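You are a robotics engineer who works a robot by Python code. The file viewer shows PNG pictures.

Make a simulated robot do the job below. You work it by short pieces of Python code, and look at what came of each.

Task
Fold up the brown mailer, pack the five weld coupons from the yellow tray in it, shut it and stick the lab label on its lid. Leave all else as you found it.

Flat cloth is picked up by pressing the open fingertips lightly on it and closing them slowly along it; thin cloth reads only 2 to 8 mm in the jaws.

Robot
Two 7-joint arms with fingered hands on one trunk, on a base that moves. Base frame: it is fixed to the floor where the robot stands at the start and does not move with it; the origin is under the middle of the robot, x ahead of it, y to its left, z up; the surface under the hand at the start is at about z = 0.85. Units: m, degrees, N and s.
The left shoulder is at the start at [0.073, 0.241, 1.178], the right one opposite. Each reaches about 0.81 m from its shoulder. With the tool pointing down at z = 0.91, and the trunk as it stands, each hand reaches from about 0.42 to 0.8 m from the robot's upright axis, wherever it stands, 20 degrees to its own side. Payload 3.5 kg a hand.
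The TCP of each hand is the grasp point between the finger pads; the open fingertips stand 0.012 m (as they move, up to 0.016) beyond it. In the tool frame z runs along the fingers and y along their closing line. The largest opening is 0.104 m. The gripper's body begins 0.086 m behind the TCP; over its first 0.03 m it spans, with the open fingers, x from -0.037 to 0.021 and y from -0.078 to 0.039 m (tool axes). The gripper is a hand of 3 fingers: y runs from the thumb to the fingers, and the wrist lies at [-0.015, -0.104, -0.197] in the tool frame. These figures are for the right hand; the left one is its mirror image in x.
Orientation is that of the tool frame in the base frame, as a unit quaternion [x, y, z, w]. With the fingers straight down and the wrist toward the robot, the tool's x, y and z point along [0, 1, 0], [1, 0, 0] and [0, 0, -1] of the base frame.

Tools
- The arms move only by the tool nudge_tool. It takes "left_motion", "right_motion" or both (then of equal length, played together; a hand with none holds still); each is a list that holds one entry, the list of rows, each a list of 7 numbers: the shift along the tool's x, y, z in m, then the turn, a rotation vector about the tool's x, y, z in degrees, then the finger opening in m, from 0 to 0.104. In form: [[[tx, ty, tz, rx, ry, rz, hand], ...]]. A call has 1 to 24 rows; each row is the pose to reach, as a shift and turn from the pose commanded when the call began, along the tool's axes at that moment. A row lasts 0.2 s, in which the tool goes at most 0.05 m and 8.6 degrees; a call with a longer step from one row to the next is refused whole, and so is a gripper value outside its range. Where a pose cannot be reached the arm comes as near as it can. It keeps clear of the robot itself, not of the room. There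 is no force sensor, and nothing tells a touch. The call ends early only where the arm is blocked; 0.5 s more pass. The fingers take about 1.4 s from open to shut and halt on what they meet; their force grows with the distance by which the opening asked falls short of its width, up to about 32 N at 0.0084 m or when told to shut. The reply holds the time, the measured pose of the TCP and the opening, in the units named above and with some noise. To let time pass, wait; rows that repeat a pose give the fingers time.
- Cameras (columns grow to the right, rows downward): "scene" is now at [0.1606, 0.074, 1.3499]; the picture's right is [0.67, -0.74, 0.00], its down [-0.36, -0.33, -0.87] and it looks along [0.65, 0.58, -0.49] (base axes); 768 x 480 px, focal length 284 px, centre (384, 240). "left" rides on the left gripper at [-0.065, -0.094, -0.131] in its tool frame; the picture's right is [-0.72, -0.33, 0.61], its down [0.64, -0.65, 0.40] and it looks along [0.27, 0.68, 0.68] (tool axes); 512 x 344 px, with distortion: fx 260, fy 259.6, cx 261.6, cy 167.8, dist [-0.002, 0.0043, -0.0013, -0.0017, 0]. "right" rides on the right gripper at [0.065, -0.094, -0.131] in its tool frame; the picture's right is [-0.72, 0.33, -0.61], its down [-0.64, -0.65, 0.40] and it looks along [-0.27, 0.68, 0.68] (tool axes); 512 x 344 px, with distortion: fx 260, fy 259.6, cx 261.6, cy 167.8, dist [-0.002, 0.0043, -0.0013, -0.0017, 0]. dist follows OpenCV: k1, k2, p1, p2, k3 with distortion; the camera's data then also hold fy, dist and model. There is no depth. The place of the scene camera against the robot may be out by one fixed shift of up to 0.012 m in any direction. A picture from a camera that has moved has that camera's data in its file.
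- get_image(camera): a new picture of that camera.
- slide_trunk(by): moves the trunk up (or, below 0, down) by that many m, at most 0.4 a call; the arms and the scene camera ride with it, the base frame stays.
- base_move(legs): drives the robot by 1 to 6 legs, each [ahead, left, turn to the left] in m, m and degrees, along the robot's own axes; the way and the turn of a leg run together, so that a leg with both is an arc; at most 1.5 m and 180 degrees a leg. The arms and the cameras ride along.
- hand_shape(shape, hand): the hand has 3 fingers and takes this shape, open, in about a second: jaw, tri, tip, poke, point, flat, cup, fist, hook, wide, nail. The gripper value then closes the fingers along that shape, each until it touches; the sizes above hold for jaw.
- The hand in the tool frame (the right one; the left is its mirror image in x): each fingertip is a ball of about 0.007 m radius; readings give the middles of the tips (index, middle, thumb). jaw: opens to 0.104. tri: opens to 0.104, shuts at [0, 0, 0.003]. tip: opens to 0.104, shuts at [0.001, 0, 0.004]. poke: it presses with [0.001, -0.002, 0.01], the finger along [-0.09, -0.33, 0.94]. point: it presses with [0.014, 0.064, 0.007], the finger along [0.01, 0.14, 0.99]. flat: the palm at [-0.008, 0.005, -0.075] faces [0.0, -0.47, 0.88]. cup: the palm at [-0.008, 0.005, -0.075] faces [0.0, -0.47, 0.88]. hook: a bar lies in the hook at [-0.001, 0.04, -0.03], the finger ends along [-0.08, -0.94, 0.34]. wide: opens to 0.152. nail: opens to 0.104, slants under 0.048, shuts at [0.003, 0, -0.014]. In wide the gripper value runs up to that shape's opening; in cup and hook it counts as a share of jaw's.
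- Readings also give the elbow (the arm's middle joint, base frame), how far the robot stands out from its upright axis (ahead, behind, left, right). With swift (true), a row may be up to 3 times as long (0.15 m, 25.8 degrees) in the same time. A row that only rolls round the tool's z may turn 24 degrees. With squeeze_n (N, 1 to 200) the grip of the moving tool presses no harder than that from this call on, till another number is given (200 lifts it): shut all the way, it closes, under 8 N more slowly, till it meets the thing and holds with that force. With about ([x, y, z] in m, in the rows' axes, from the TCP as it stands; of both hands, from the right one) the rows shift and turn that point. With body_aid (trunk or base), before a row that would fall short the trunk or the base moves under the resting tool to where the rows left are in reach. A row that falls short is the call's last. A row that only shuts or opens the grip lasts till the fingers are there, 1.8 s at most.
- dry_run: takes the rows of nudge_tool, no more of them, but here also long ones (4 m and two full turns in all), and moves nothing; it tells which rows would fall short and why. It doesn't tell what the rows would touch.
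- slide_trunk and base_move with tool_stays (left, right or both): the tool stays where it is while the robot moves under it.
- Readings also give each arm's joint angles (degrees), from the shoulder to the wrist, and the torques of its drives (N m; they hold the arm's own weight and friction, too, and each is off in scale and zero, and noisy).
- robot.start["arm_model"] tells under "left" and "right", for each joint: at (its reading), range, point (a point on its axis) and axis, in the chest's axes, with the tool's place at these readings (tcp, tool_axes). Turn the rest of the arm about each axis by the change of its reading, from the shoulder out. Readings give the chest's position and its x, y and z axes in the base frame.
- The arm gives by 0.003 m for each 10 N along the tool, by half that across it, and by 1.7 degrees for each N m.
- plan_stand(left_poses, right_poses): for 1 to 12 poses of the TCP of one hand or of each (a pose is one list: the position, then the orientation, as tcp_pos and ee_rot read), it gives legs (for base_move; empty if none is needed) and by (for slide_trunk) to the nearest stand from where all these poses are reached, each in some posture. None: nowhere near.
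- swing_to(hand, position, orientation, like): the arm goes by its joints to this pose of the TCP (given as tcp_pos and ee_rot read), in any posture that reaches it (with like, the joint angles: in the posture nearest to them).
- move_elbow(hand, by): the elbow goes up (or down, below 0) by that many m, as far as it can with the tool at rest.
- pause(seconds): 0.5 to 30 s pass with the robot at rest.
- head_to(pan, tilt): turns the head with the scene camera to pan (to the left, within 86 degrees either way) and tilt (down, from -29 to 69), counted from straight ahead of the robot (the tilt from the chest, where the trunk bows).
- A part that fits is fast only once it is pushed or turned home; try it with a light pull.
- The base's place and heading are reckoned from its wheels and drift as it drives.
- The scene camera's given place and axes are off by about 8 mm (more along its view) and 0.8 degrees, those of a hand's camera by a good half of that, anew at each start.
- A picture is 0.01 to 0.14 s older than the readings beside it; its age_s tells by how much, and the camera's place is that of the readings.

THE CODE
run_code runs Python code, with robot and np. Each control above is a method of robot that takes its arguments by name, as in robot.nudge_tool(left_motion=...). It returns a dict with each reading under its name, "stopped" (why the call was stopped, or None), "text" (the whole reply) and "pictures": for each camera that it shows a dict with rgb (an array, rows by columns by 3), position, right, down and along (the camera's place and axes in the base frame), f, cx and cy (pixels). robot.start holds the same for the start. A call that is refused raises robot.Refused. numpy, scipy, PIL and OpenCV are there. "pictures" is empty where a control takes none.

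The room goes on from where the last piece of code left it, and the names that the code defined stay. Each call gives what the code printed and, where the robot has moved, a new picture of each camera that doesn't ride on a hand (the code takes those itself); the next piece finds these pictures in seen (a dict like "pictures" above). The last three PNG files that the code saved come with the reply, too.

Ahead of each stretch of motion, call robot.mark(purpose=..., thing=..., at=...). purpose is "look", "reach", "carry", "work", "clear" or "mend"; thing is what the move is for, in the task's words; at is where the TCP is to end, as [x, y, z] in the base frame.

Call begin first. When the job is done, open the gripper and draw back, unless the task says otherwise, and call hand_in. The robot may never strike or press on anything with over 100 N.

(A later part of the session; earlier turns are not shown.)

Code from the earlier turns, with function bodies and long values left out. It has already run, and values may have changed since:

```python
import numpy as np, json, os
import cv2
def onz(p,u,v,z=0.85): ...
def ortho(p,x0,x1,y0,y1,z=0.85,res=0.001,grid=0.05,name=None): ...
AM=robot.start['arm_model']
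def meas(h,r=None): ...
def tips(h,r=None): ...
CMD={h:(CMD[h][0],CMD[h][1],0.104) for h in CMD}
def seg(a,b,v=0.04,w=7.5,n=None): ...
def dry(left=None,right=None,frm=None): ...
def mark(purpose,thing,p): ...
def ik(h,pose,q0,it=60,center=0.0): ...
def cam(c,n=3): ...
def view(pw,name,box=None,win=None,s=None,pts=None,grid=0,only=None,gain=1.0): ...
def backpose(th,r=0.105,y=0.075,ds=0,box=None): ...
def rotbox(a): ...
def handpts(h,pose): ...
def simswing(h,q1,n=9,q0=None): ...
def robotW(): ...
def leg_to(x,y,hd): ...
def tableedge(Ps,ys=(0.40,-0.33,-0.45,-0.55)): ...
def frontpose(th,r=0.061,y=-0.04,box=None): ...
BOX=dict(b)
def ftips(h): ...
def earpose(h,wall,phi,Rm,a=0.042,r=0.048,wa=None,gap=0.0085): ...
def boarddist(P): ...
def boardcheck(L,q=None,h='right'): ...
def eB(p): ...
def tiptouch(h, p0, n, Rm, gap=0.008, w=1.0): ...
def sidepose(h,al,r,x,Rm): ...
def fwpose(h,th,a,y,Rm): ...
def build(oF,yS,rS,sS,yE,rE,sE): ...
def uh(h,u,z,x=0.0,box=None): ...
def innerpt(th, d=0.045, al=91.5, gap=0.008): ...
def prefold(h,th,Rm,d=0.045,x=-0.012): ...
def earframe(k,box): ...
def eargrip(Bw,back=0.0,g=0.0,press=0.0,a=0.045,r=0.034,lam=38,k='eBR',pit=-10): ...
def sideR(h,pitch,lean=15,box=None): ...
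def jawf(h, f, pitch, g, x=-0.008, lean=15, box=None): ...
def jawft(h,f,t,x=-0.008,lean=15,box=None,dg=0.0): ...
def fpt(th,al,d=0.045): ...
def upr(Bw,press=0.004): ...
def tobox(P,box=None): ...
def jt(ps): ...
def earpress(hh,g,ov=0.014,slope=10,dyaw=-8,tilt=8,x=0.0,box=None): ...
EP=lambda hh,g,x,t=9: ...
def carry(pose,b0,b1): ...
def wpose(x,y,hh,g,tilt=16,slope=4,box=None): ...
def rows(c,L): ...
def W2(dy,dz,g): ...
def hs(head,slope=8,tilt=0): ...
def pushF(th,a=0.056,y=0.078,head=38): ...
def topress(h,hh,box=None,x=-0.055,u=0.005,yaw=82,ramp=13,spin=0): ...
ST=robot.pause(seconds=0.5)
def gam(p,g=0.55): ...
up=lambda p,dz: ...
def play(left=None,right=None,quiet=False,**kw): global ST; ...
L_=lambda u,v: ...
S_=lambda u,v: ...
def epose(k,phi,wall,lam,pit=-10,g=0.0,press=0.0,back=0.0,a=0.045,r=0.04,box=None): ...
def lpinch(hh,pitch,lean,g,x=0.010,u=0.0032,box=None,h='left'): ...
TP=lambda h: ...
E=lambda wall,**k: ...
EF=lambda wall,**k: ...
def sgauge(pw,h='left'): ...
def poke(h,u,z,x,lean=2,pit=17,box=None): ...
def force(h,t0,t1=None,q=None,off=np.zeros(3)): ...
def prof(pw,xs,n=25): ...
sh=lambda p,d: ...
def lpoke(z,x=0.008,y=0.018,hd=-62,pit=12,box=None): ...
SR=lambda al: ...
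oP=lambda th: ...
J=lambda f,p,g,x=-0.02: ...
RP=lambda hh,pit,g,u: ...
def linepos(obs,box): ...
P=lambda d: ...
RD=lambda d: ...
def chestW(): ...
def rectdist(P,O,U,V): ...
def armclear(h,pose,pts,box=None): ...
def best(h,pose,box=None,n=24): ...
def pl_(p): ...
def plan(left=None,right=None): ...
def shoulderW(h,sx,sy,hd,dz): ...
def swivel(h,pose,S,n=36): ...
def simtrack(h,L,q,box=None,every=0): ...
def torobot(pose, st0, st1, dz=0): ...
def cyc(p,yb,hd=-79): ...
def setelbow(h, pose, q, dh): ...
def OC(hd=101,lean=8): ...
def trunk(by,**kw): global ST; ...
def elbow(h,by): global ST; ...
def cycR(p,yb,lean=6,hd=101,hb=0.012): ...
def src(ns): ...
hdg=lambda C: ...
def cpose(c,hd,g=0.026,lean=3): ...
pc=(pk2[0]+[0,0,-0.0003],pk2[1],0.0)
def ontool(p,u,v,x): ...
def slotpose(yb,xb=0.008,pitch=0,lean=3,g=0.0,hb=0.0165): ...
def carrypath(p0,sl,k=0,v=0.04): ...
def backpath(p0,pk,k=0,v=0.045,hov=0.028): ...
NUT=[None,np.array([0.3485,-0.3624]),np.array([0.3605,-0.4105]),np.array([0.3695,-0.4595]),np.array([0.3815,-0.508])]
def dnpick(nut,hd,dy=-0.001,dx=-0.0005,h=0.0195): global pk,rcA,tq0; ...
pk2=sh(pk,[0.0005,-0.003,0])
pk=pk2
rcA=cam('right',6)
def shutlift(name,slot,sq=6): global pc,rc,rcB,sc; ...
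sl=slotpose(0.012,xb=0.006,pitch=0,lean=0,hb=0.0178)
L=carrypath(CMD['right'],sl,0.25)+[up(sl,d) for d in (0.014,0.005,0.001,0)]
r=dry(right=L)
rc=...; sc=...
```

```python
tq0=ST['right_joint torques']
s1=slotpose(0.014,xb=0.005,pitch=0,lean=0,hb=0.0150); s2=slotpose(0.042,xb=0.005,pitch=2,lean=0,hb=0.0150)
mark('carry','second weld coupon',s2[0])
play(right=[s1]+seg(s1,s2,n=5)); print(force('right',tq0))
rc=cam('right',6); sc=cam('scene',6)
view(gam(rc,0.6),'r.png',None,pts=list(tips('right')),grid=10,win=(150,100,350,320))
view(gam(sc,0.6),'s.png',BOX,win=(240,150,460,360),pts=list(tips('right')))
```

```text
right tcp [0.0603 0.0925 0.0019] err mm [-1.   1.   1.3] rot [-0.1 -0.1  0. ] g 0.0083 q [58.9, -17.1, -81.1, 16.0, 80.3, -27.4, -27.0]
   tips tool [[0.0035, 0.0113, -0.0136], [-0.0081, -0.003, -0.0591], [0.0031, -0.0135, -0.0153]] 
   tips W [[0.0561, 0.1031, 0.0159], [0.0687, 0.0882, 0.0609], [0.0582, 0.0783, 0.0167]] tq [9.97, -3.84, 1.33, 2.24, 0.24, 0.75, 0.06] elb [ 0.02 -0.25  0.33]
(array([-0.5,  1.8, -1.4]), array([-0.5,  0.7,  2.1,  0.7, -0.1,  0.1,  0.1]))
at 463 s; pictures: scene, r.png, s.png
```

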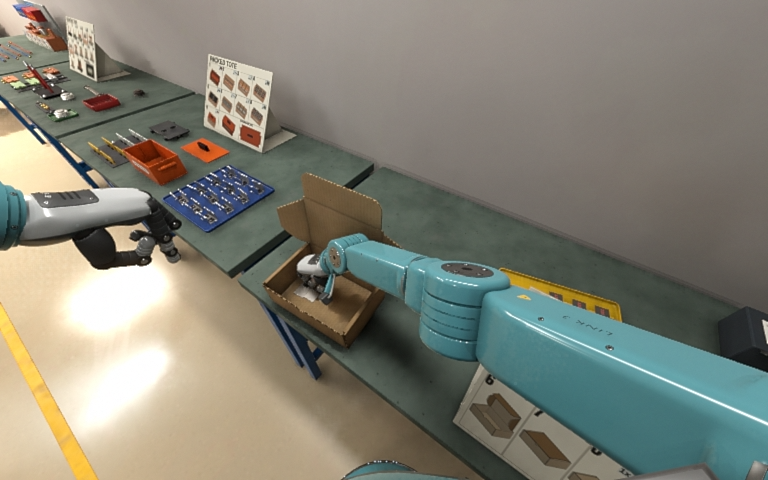

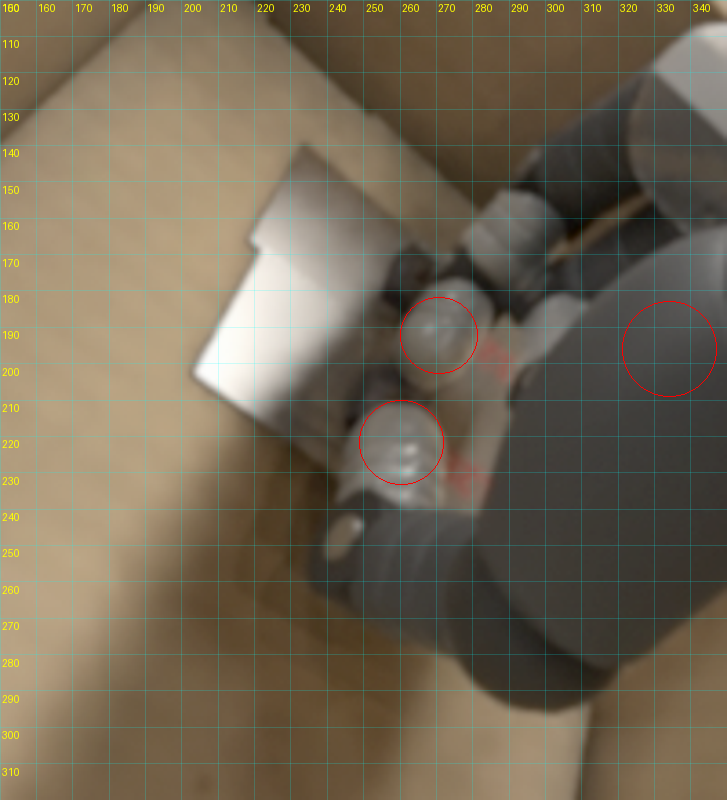

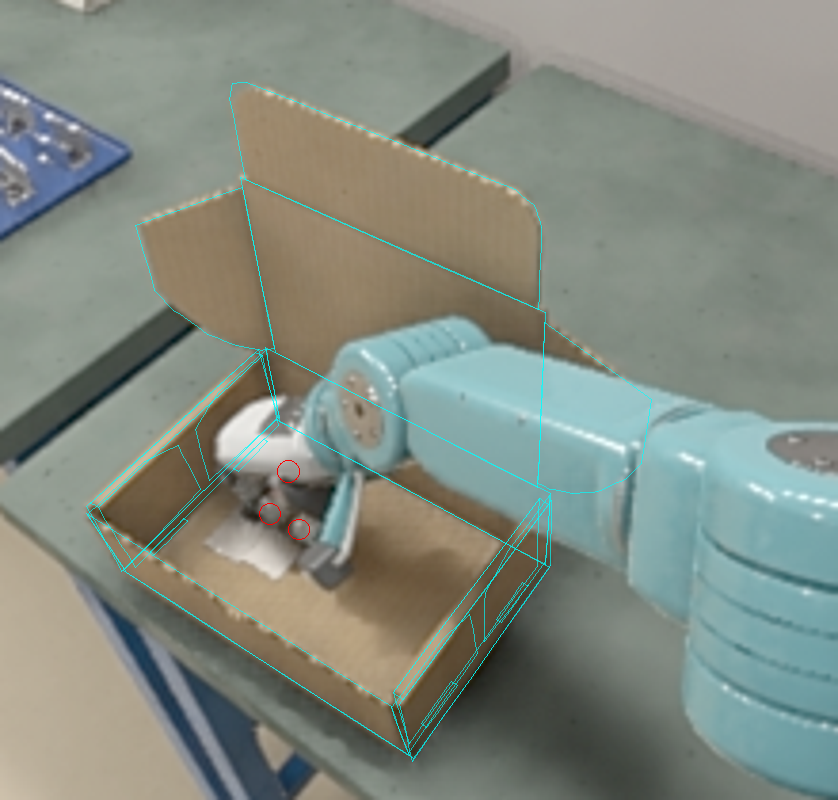

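```python
def release(name):
    so=(CMD['right'][0],CMD['right'][1],0.0165)
    mark('clear',name,so[0]+[0,-0.01,0.065])
    return [so,so,up(so,0.004),sh(so,[0,-0.003,0.03]),sh(so,[0,-0.01,0.065])]
L0=release('second weld coupon')
pk=cpose([NUT[2][0],NUT[2][1]-0.003,0.0195],102.5,0.0165)
L=backpath(L0[-1],pk,0.5)
print(len(L),simtrack('right',L0+L+[pk],np.array(ST['right_joint angles'],float),BOX,4))
r=dry(right=L0+L+[pk])
if 'every row' in r['text']:
    play(right=L0,quiet=True)
    rcb=cam('right',3); view(gam(rcb,0.6),'b.png',BOX)
    mark('reach','third weld coupon',pk[0])
    play(right=L)
    rc=cam('right',6); sc=cam('scene',6)
    view(gam(rc,0.6),'r.png',None,pts=list(tips('right')),grid=10,win=(110,130,350,344))
    ortho(gam(rc,0.7),0.30,0.43,-0.51,-0.37,z=0.0115,res=0.0002,grid=0.01,name='o.png')
```

```text
0 [0.06 0.09 0.  ] [ 59 -17 -81  16  80 -27 -27] elb [ 0.02 -0.26  0.33] 0.117 0.013 0.0001
    4 [0.06 0.08 0.07] [ 67   0 -92  53  63 -35  11] elb [ 0.11 -0.29  0.35] 0.055 0.016 0.0
    8 [ 0.06 -0.02  0.15] [ 74  23 -91  97  52 -50  33] elb [ 0.19 -0.38  0.39] 0.071 0.043 0.0
    12 [ 0.09 -0.15  0.2 ] [ 78  50 -91 125  57 -53  31] elb [ 0.23 -0.51  0.42] 0.101 0.033 0.0
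    16 [ 0.21 -0.27  0.22] [ 82  77 -91 120  90 -45 -15] elb [ 0.2  -0.64  0.46] 0.052 0.122 0.0
    20 [ 0.33 -0.36  0.17] [ 75  80 -91  91 121 -48 -67] elb [ 0.19 -0.66  0.46] 0.096 0.261 0.0
    24 [ 0.36 -0.41  0.03] [  57   69  -92   63  144  -44 -101] elb [ 0.2  -0.62  0.4 ] 0.08 0.321 0.0001
    25 [ 0.36 -0.41  0.01] [  53   64  -91   57  148  -45 -106] elb [ 0.2  -0.61  0.38] 0.063 0.322 0.0
20 (array([  53.02575587,   64.44109307,  -90.95368201,   56.86285135,  147.74611766,  -44.73267242, -105.64258052]), {'err': 0.0, 'mg': 6.013, 'bd': 0.051, 'ld': 0.013, 'q4': 16.185})
every row is in reach
right fingertips at the last pose, as now bent (base frame): [[0.641, 0.339, 0.869], [0.657, 0.332, 0.914], [0.655, 0.319, 0.87]]
right tcp [ 0.3614 -0.4086  0.0346] err mm [-1.2  2.   1.5] rot [ 0.3  0.3 -0. ] g 0.0161 q [55.8, 68.9, -90.2, 63.6, 143.4, -45.1, -100.1]
   tips tool [[0.003, 0.0165, -0.0126], [-0.0089, -0.0037, -0.0475], [0.0034, -0.016, -0.0146]] 
   tips W [[0.3543, -0.3933, 0.0471], [0.3687, -0.4111, 0.0824], [0.3609, -0.4252, 0.0489]] tq [6.59, 6.5, 3.73, -0.43, 0.38, -0.1, 0.12] elb [ 0.19 -0.62  0.4 ]
at 470 s; pictures: scene, b.png, r.png, o.png
```

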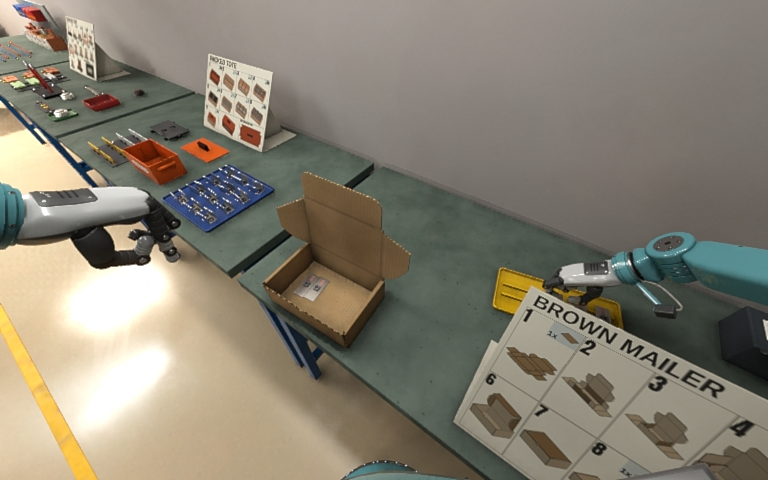

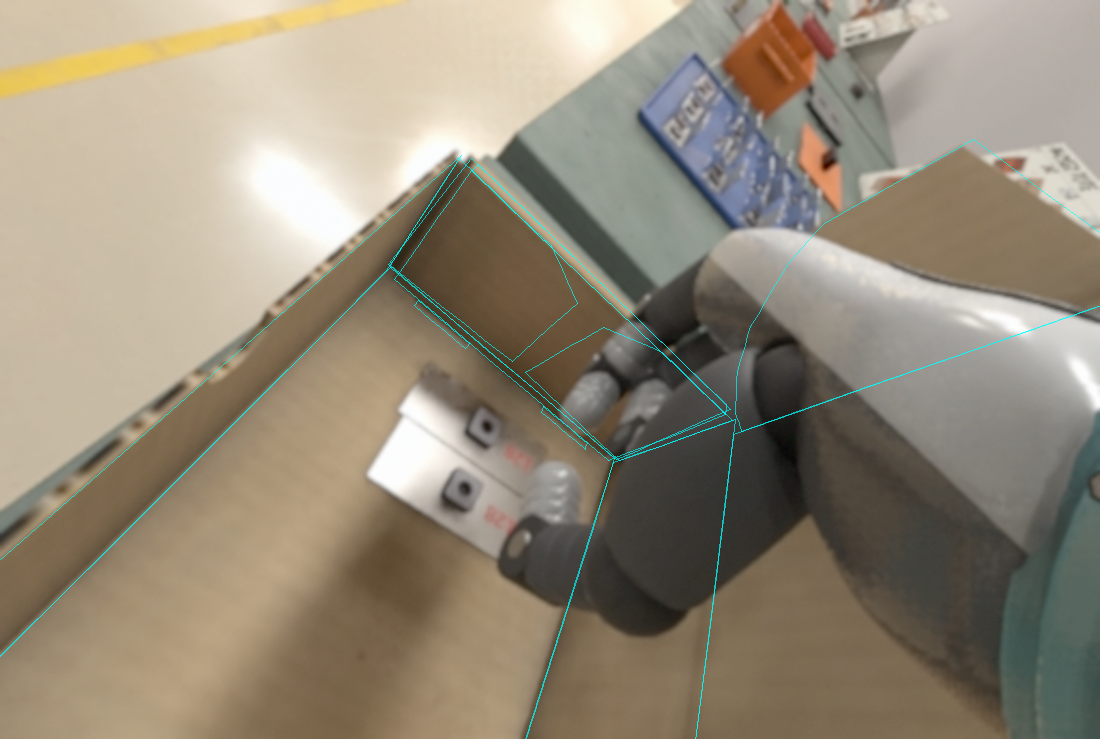

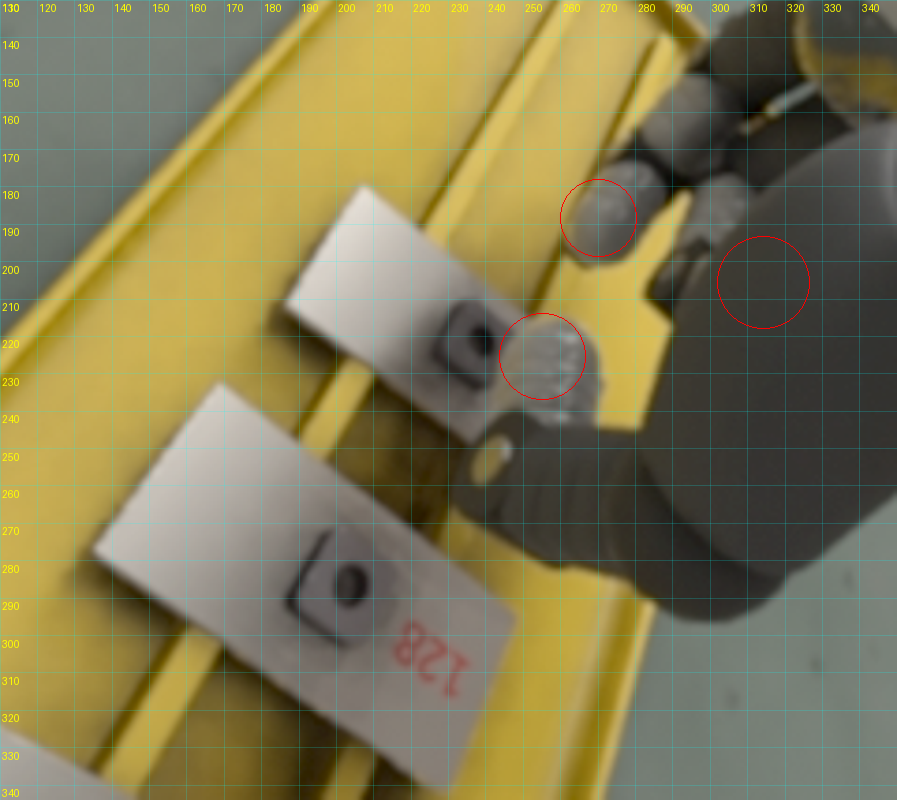

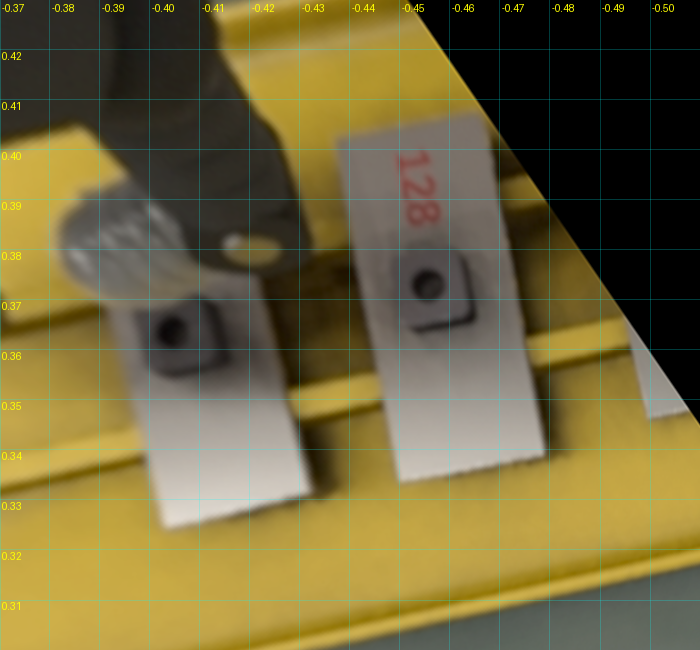

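```python
CPOS=np.array([0.065,-0.094,-0.131]); _r=np.array([-0.72,0.33,-0.61]); _d=np.array([-0.64,-0.65,0.40]); _a=np.array([-0.27,0.68,0.68])
_u,_s,_v=np.linalg.svd(np.c_[_r,_d,_a]); CROT=_u@_v
def nutrel(u,v,hT,Rm):
    d=Rm@(CROT@[(u-261.6)/260,(v-167.8)/259.6,1]); o=Rm@CPOS
    return (o+d*((0.0175-hT)-o[2])/d[2])[:2]
def findhole(p,u0,v0,r=9):
    im=cv2.GaussianBlur(p['rgb'].astype(np.float32).mean(2),(0,0),2.0); sc_=cv2.GaussianBlur(im,(0,0),4)-im
    w=sc_[int(v0)-r:int(v0)+r+1,int(u0)-r:int(u0)+r+1]; j,i=np.unravel_index(w.argmax(),w.shape)
    ww=np.clip(w-0.6*w.max(),0,None); J,I=np.mgrid[:w.shape[0],:w.shape[1]]; ww*=((J-j)**2+(I-i)**2<25)
    return int(u0)-r+(ww*I).sum()/ww.sum()+.5,int(v0)-r+(ww*J).sum()/ww.sum()+.5
def offs(p,u0,v0):
    Rm=CMD['right'][1]; u,v=findhole(p,u0,v0); e=nutrel(u,v,meas('right')[0][2],Rm)-nutrel(262.8,209.5,0.0068,Rm)
    print('hole',round(u,1),round(v,1),'move hand by mm',np.round(e*1000,1)); return np.r_[e,0]
def touchdown(u0=238,v0=221):
    global pk,rcA
    e=offs(rc,u0,v0); pk=sh(pk,e+[-0.0005,-0.0005,0])
    play(right=[up(pk,d) for d in (0.019,0.011,0.006)],quiet=True)
    rcA=cam('right',5); e=offs(rcA,257,212); pk=sh(pk,np.clip(e,-0.003,0.003)+[0,0,-0.0005])
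    play(right=[up(pk,d) for d in (0.004,0.0015,0)])
    rcA=cam('right',5); e=offs(rcA,263,209); view(gam(rcA,0.6),'a.png',None,pts=list(tips('right')),grid=10,win=(190,140,330,310))
    return e
NUT[3]=onz(rc,*findhole(rc,204,286),0.0175)[:2]; print(NUT[3])
e=touchdown()
```

```text
[ 0.37109798 -0.45756069]
hole 240.0 220.6 move hand by mm [2.2 1.8]
hole 257.6 210.5 move hand by mm [-0.1  1.5]
right tcp [ 0.3632 -0.406   0.0064] err mm [-1.   1.8  1.8] rot [ 0.3  0.3 -0. ] g 0.0162 q [51.9, 64.0, -88.1, 56.1, 145.8, -45.9, -104.6]
   tips tool [[0.0035, 0.0155, -0.0135], [-0.0089, -0.0037, -0.0475], [0.0034, -0.016, -0.0146]] 
   tips W [[0.3558, -0.3918, 0.0198], [0.3705, -0.4085, 0.0542], [0.3627, -0.4226, 0.0207]] tq [5.37, 5.78, 2.91, -0.98, 0.29, -0.3, 0.02] elb [ 0.2  -0.61  0.38]
hole 261.4 211.2 move hand by mm [-0.2 -2.1]
at 472 s; pictures: scene, a.png
```

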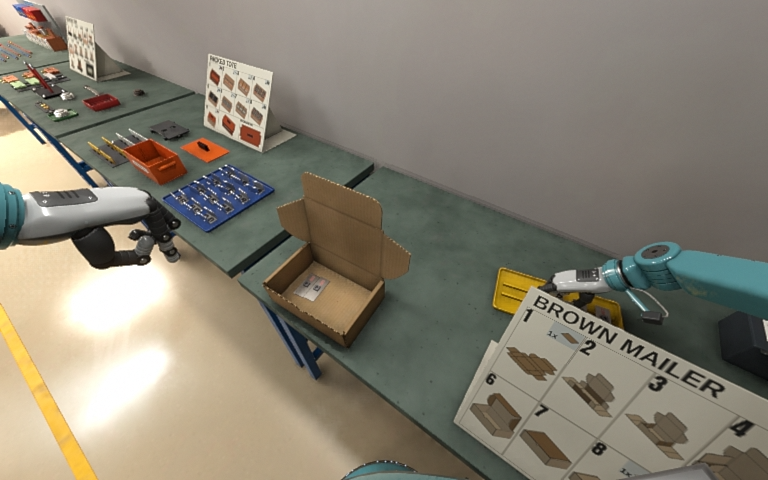

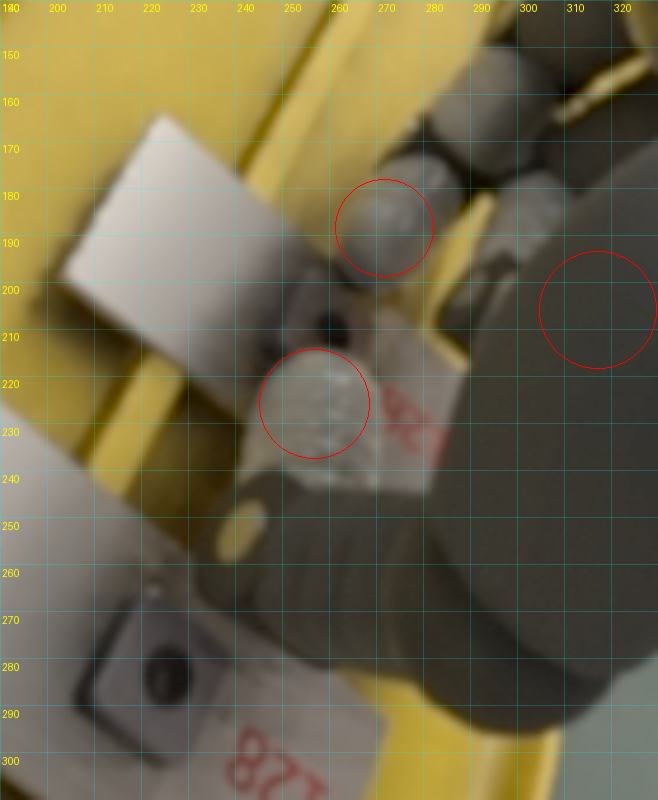

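```python
pk=sh(pk,[0,-0.002,0])
play(right=[up(pk,0.002),pk],quiet=True)
sl=slotpose(0.009,xb=0.005,pitch=0,lean=0,hb=0.0155)
ok=shutlift('third weld coupon',sl); print(ok)
```

```text
g 0.0103 [[0.3585, -0.3991, 0.0205], [0.3646, -0.4234, 0.0206]] 0.02511354216354197
right tcp [ 0.3635 -0.4093  0.0233] err mm [-0.7  0.4 -1. ] rot [0.2 0.2 0.1] g 0.0087 q [53.5, 67.2, -88.0, 60.8, 143.4, -45.7, -101.5]
   tips tool [[0.004, 0.011, -0.0146], [-0.0087, -0.0022, -0.0592], [0.0028, -0.0127, -0.0143]] 
   tips W [[0.3565, -0.3997, 0.0377], [0.3696, -0.4104, 0.0828], [0.3628, -0.4225, 0.0374]] tq [7.04, 7.0, 3.88, -0.38, 0.34, -0.15, 0.12] elb [ 0.2  -0.62  0.39]
True
at 475 s; pictures: scene, r0.png, r.png
```

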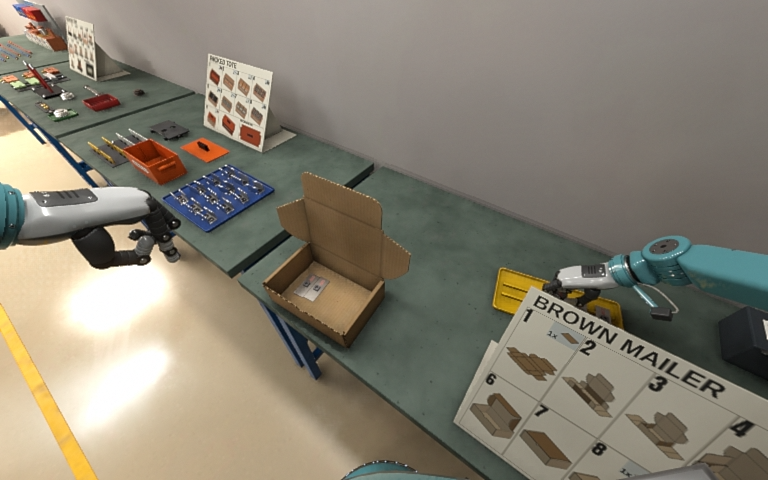

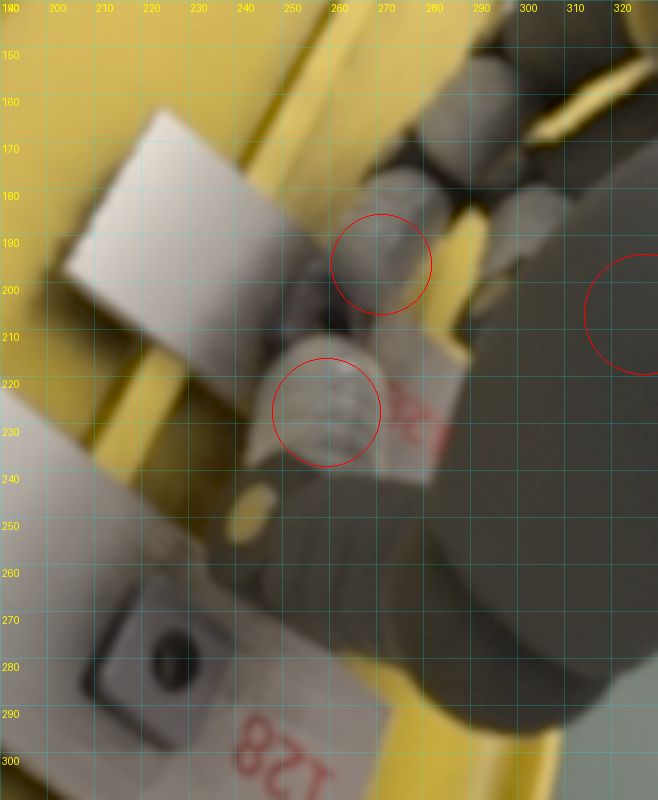

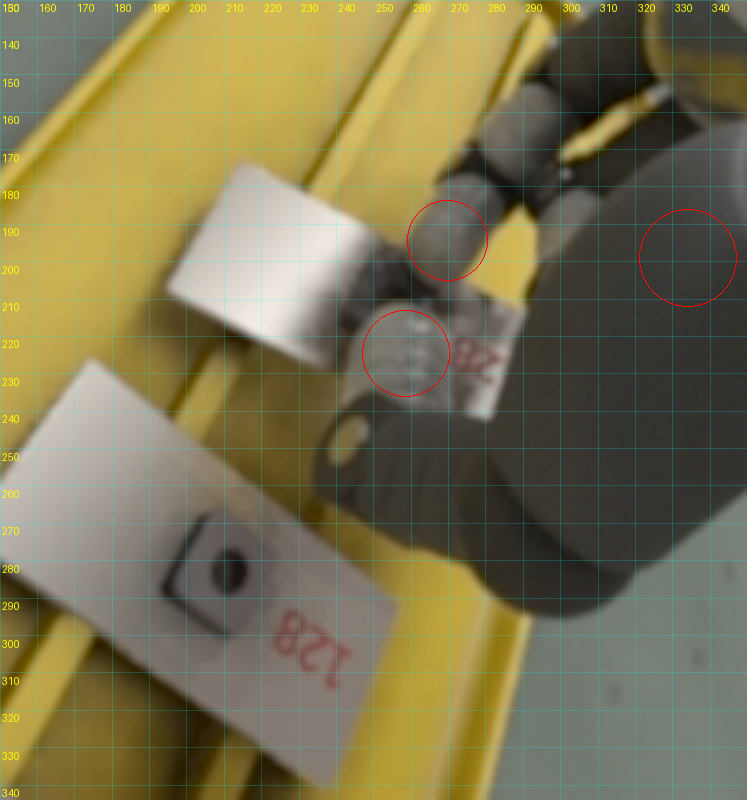

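```python
L=carrypath(CMD['right'],sl,0.5)+[up(sl,d) for d in (0.02,0.012,0.005,0.001,0)]
print(len(L),simtrack('right',L,np.array(ST['right_joint angles'],float),BOX,5))
r=dry(right=L)
if 'every row' in r['text']:
    play(right=L[:2])
    rc=cam('right',4); view(gam(rc,0.6),'r.png',None,pts=list(tips('right')),grid=10,win=(150,130,350,344))
    sc=cam('scene',6); view(gam(sc,0.6),'s.png',None,win=(520,235,620,315),grid=5,pts=list(tips('right')))
```

```text
0 [ 0.36 -0.41  0.05] [ 57  71 -89  66 140 -45 -97] elb [ 0.19 -0.63  0.4 ] 0.085 0.32 0.0
    5 [ 0.32 -0.34  0.18] [ 77  81 -90  97 116 -48 -58] elb [ 0.18 -0.66  0.46] 0.086 0.237 0.0
    10 [ 0.18 -0.24  0.22] [ 83  73 -91 124  82 -46  -2] elb [ 0.21 -0.62  0.46] 0.063 0.09 0.0
    15 [ 0.07 -0.12  0.19] [ 78  41 -92 121  52 -54  38] elb [ 0.22 -0.47  0.41] 0.092 0.045 0.0
    20 [0.06 0.03 0.09] [ 72  11 -95  75  57 -42  25] elb [ 0.15 -0.33  0.37] 0.049 0.013 0.0001
    25 [0.06 0.06 0.01] [ 63  -1 -97  47  66 -29   7] elb [ 0.09 -0.3   0.32] 0.045 0.013 0.0
    27 [0.06 0.06 0.  ] [ 62  -2 -96  45  67 -29   5] elb [ 0.09 -0.3   0.32] 0.046 0.013 0.0
28 (array([ 62.29376689,  -1.87671732, -96.49494088,  45.32396152,  66.80628237, -28.57732027,   5.48520844]), {'err': 0.0, 'mg': 17.009, 'bd': 0.039, 'ld': 0.011, 'q4': 45.324})
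every row is in reach
right fingertips at the last pose, as now bent (base frame): [[0.19, 0.663, 0.866], [0.206, 0.656, 0.911], [0.201, 0.641, 0.867]]
right tcp [ 0.3626 -0.4047  0.0737] err mm [ 0.9 -0.5 -0.9] rot [0.3 0.1 0.2] g 0.008 q [59.3, 73.7, -88.0, 71.5, 136.1, -46.2, -91.4]
   tips tool [[0.0033, 0.0102, -0.0131], [-0.0086, -0.0021, -0.0588], [0.0029, -0.0134, -0.0145]] 
   tips W [[0.3565, -0.3956, 0.0867], [0.3685, -0.4058, 0.1329], [0.362, -0.4186, 0.088]] tq [5.67, 5.35, 5.36, -0.75, 0.56, -0.21, 0.0] elb [ 0.19 -0.64  0.42]
at 476 s; pictures: scene, r.png, s.png
```

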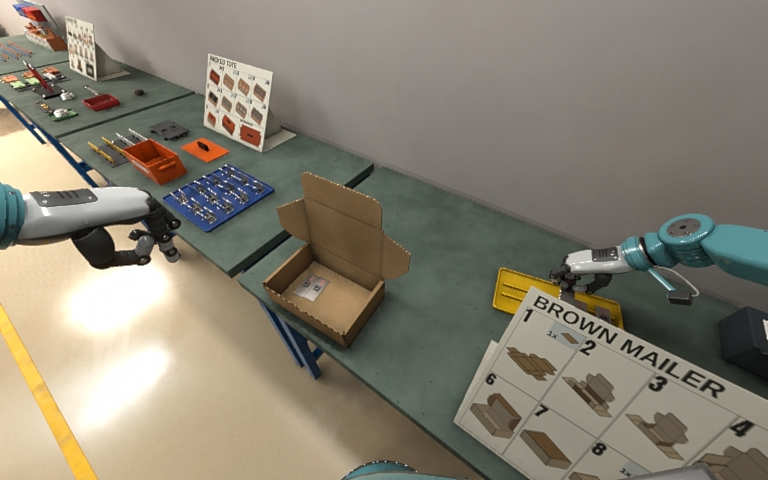

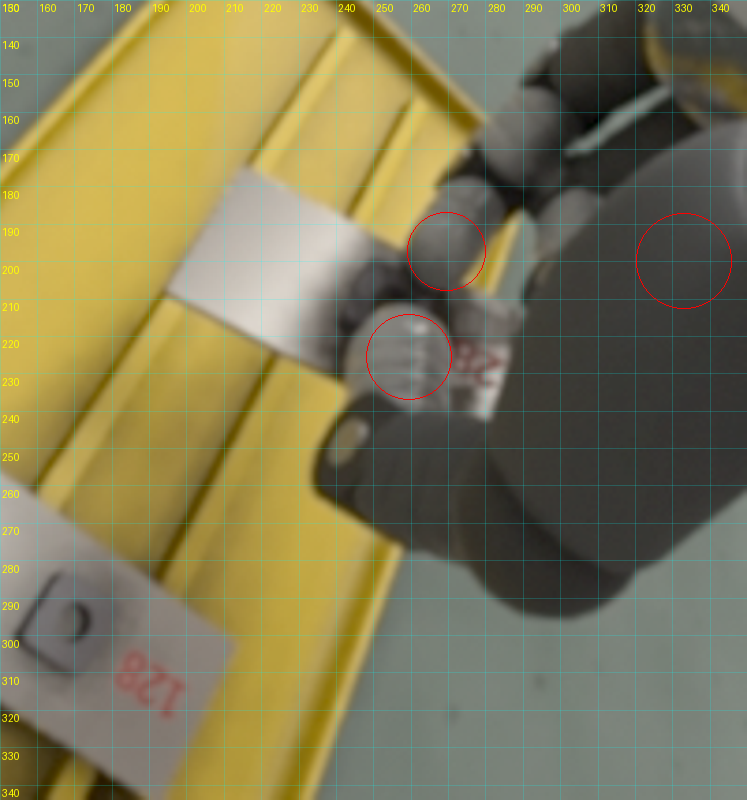

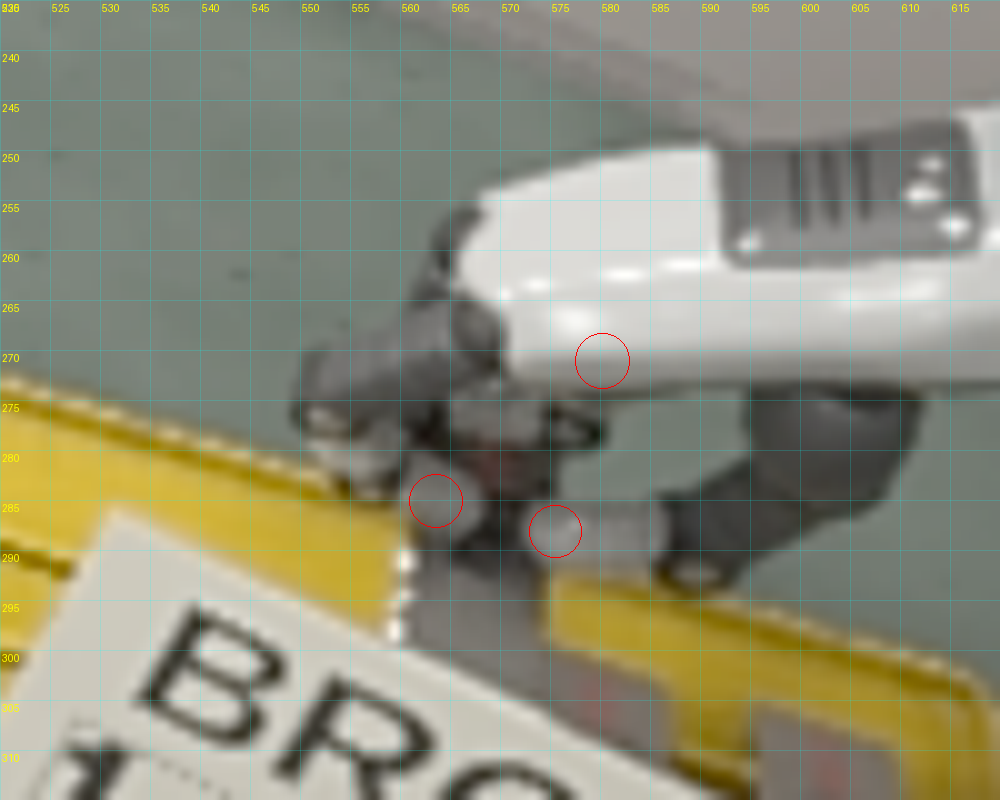

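```python
play(right=L[2:])
rc=cam('right',6); sc=cam('scene',6)
view(gam(rc,0.6),'r.png',None,pts=list(tips('right')),grid=10,win=(150,100,350,320))
view(gam(sc,0.6),'s.png',BOX,win=(240,150,460,360),pts=list(tips('right')))
```

```text
right tcp [0.0631 0.0593 0.0026] err mm [-0.6  1.2  1.6] rot [ 0.5 -0.1  0. ] g 0.0001 q [60.2, -2.1, -91.9, 44.4, 64.3, -29.6, 2.8]
   tips tool [[0.0042, 0.0036, -0.0145], [-0.0085, -0.0041, -0.0496], [0.0031, -0.0075, -0.0159]] 
   tips W [[0.0586, 0.0625, 0.0171], [0.0718, 0.0555, 0.0522], [0.0605, 0.0515, 0.0184]] tq [8.96, -2.16, 3.12, 0.95, 0.19, 0.28, -0.04] elb [ 0.08 -0.3   0.32]
at 482 s; pictures: scene, r.png, s.png
```

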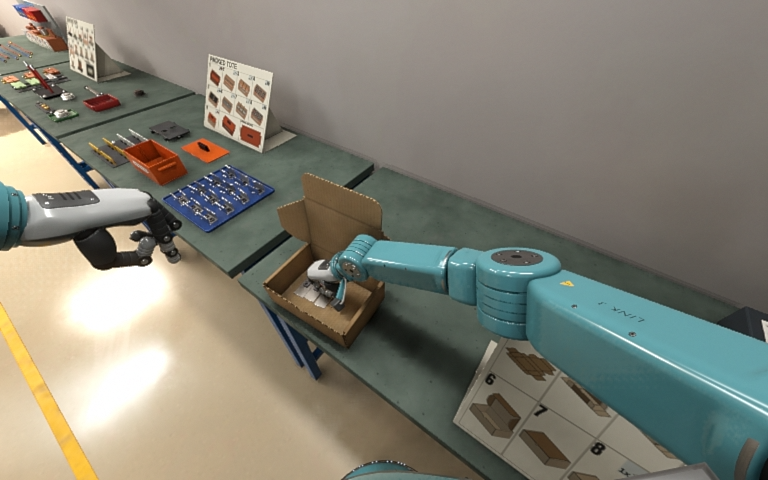

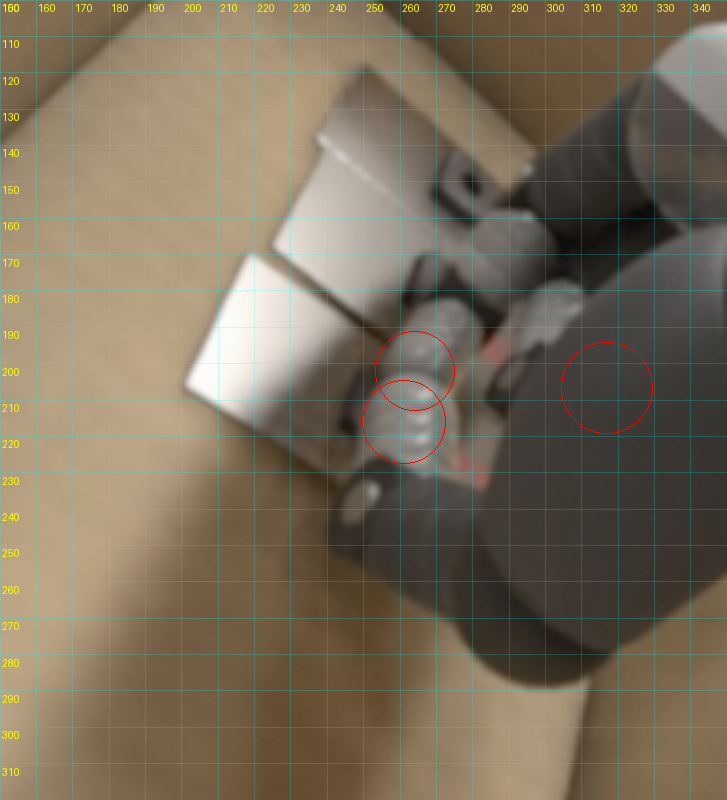

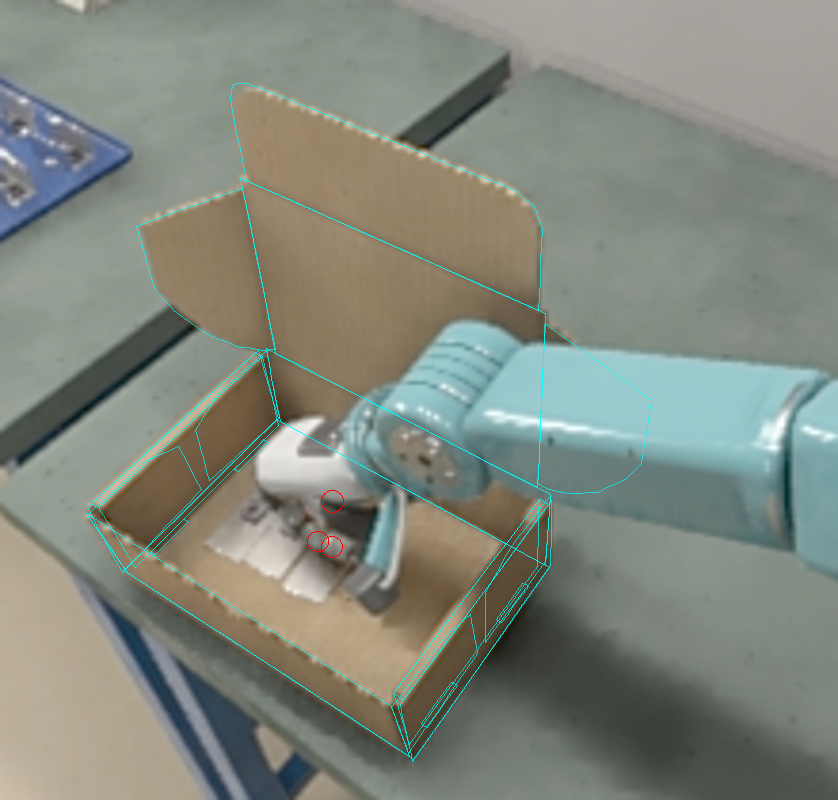

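```python
so=(CMD['right'][0],CMD['right'][1],0.0165)
L0=[up(so,0.006),sh(so,[0,-0.003,0.03]),sh(so,[0,-0.01,0.065])]
q0=np.array(ST['right_joint angles'],float)
NUT[4]=np.array([0.3815,-0.506])
for i,hd,lean,k in [(3,99,3,0.75),(3,95,3,0.75),(4,99,3,1),(4,93,3,1),(4,93,0,1),(4,88,3,1)]:
    pk=cpose([NUT[i][0],NUT[i][1]-0.002,0.019],hd,0.0165,lean)
    L=backpath(L0[-1],pk,k)
    q,o=simtrack('right',L0+L+[pk],q0,BOX); print(i,hd,lean,np.round(q),o,np.round(ik('right',pk,q)[2][3],2))
    r=robot.dry_run(right_motion=[rows(CMD['right'],(L0+L+[pk])[-24:])]); print('    ',r['text'].split('\n')[0][:200])
print(AM['right']['range'])
```

```text
3 99 3 [  52.   67.  -93.   52.  156.  -47. -112.] {'err': 0.0, 'mg': 7.912, 'bd': 0.036, 'ld': 0.011, 'q4': 45.656} [ 0.19 -0.62  0.38]
     every row is in reach
3 95 3 [  51.   68.  -94.   56.  157.  -43. -109.] {'err': 0.0, 'mg': 6.673, 'bd': 0.036, 'ld': 0.011, 'q4': 45.656} [ 0.19 -0.63  0.39]
     every row is in reach
4 99 3 [  50.   66.  -96.   42.  164.  -55. -121.] {'err': 0.0, 'mg': 0.0, 'bd': 0.025, 'ld': 0.011, 'q4': 42.051} [ 0.19 -0.62  0.38]
     every row is in reach
4 93 3 [  48.   69.  -94.   48.  164.  -49. -116.] {'err': 0.0, 'mg': 0.0, 'bd': 0.024, 'ld': 0.011, 'q4': 45.656} [ 0.18 -0.63  0.39]
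     every row is in reach
4 93 0 [  49.   66.  -95.   42.  164.  -54. -114.] {'err': 0.0, 'mg': 0.0, 'bd': 0.025, 'ld': 0.011, 'q4': 42.256} [ 0.19 -0.62  0.38]
     every row is in reach
4 88 3 [  46.   71.  -91.   52.  164.  -44. -112.] {'err': 0.0, 'mg': 0.0, 'bd': 0.024, 'ld': 0.011, 'q4': 45.656} [ 0.18 -0.64  0.39]
     every row is in reach
[[-66.0, 170.0], [-23.0, 147.0], [-147.0, 147.0], [2.0, 144.0], [-164.0, 164.0], [-115.0, 115.0], [-172.0, 172.0]]
at 482 s; pictures: scene
```

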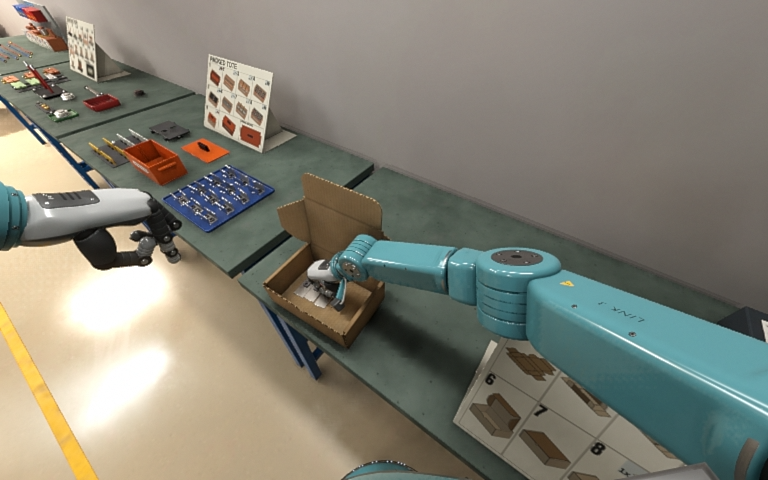

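```python
pk=cpose([NUT[3][0]-0.001,NUT[3][1]-0.002,0.019],98.5,0.0165,3)
L=backpath(L0[-1],pk,0.6)
print(simtrack('right',L0+L+[pk],q0,BOX,2))
mark('clear','third weld coupon',L0[-1][0])
play(right=L0,quiet=True)
rcb=cam('right',3); view(gam(rcb,0.6),'b.png',BOX)
mark('reach','fourth weld coupon',pk[0])
play(right=L)
rc=cam('right',6); sc=cam('scene',6)
view(gam(rc,0.6),'r.png',None,pts=list(tips('right')),grid=10,win=(110,130,350,344))
ortho(gam(rc,0.7),0.31,0.44,-0.56,-0.42,z=0.0115,res=0.0002,grid=0.01,name='o.png')
```

```text
0 [0.06 0.06 0.01] [ 61  -2 -92  46  64 -31   4] elb [ 0.09 -0.3   0.32] 0.045 0.013 0.0001
    2 [0.06 0.05 0.07] [ 67   6 -92  64  57 -39  17] elb [ 0.13 -0.32  0.35] 0.036 0.011 0.0001
    4 [0.06 0.01 0.12] [ 71  16 -91  85  53 -47  27] elb [ 0.17 -0.35  0.37] 0.052 0.025 0.0
    6 [ 0.06 -0.05  0.16] [ 73  28 -90 105  51 -53  34] elb [ 0.2  -0.41  0.39] 0.07 0.045 0.0
    8 [ 0.07 -0.12  0.19] [ 74  41 -89 121  52 -56  36] elb [ 0.22 -0.47  0.4 ] 0.088 0.045 0.0
    10 [ 0.11 -0.17  0.21] [ 77  55 -88 127  60 -52  27] elb [ 0.23 -0.54  0.43] 0.105 0.035 0.0
    12 [ 0.16 -0.23  0.22] [ 80  68 -88 127  73 -48  10] elb [ 0.21 -0.6   0.45] 0.075 0.07 0.0
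    14 [ 0.21 -0.28  0.22] [ 80  79 -88 122  88 -45 -12] elb [ 0.19 -0.65  0.46] 0.042 0.13 0.0
    16 [ 0.27 -0.33  0.21] [ 77  85 -89 112 103 -44 -37] elb [ 0.17 -0.68  0.47] 0.06 0.201 0.0
    18 [ 0.32 -0.38  0.18] [ 75  87 -90  98 118 -47 -61] elb [ 0.17 -0.69  0.47] 0.087 0.274 0.0
    20 [ 0.36 -0.43  0.14] [ 70  84 -92  83 131 -47 -80] elb [ 0.17 -0.68  0.46] 0.11 0.329 0.0
    22 [ 0.37 -0.45  0.07] [ 61  77 -95  69 145 -45 -98] elb [ 0.18 -0.66  0.43] 0.1 0.359 0.0001
    24 [ 0.37 -0.46  0.  ] [  51   67  -93   53  156  -46 -112] elb [ 0.19 -0.62  0.39] 0.064 0.366 0.0
(array([  51.33209445,   67.18047828,  -93.18049178,   53.21100473,  156.05989001,  -46.3446711 , -111.57119013]), {'err': 0.0, 'mg': 7.94, 'bd': 0.036, 'ld': 0.011, 'q4': 45.656})
right tcp [ 0.3731 -0.4565  0.032 ] err mm [ 0.1  1.  -0.6] rot [ 0.5 -0.  -0.1] g 0.0162 q [54.0, 72.0, -92.6, 60.0, 152.1, -45.9, -107.0]
   tips tool [[0.0038, 0.0154, -0.0142], [-0.009, -0.0024, -0.0469], [0.0033, -0.0162, -0.015]] 
   tips W [[0.3664, -0.4421, 0.0461], [0.3799, -0.4583, 0.0793], [0.3715, -0.4733, 0.0467]] tq [5.96, 7.26, 3.63, -0.87, 0.35, -0.23, 0.15] elb [ 0.19 -0.64  0.4 ]
at 488 s; pictures: scene, b.png, r.png, o.png
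```

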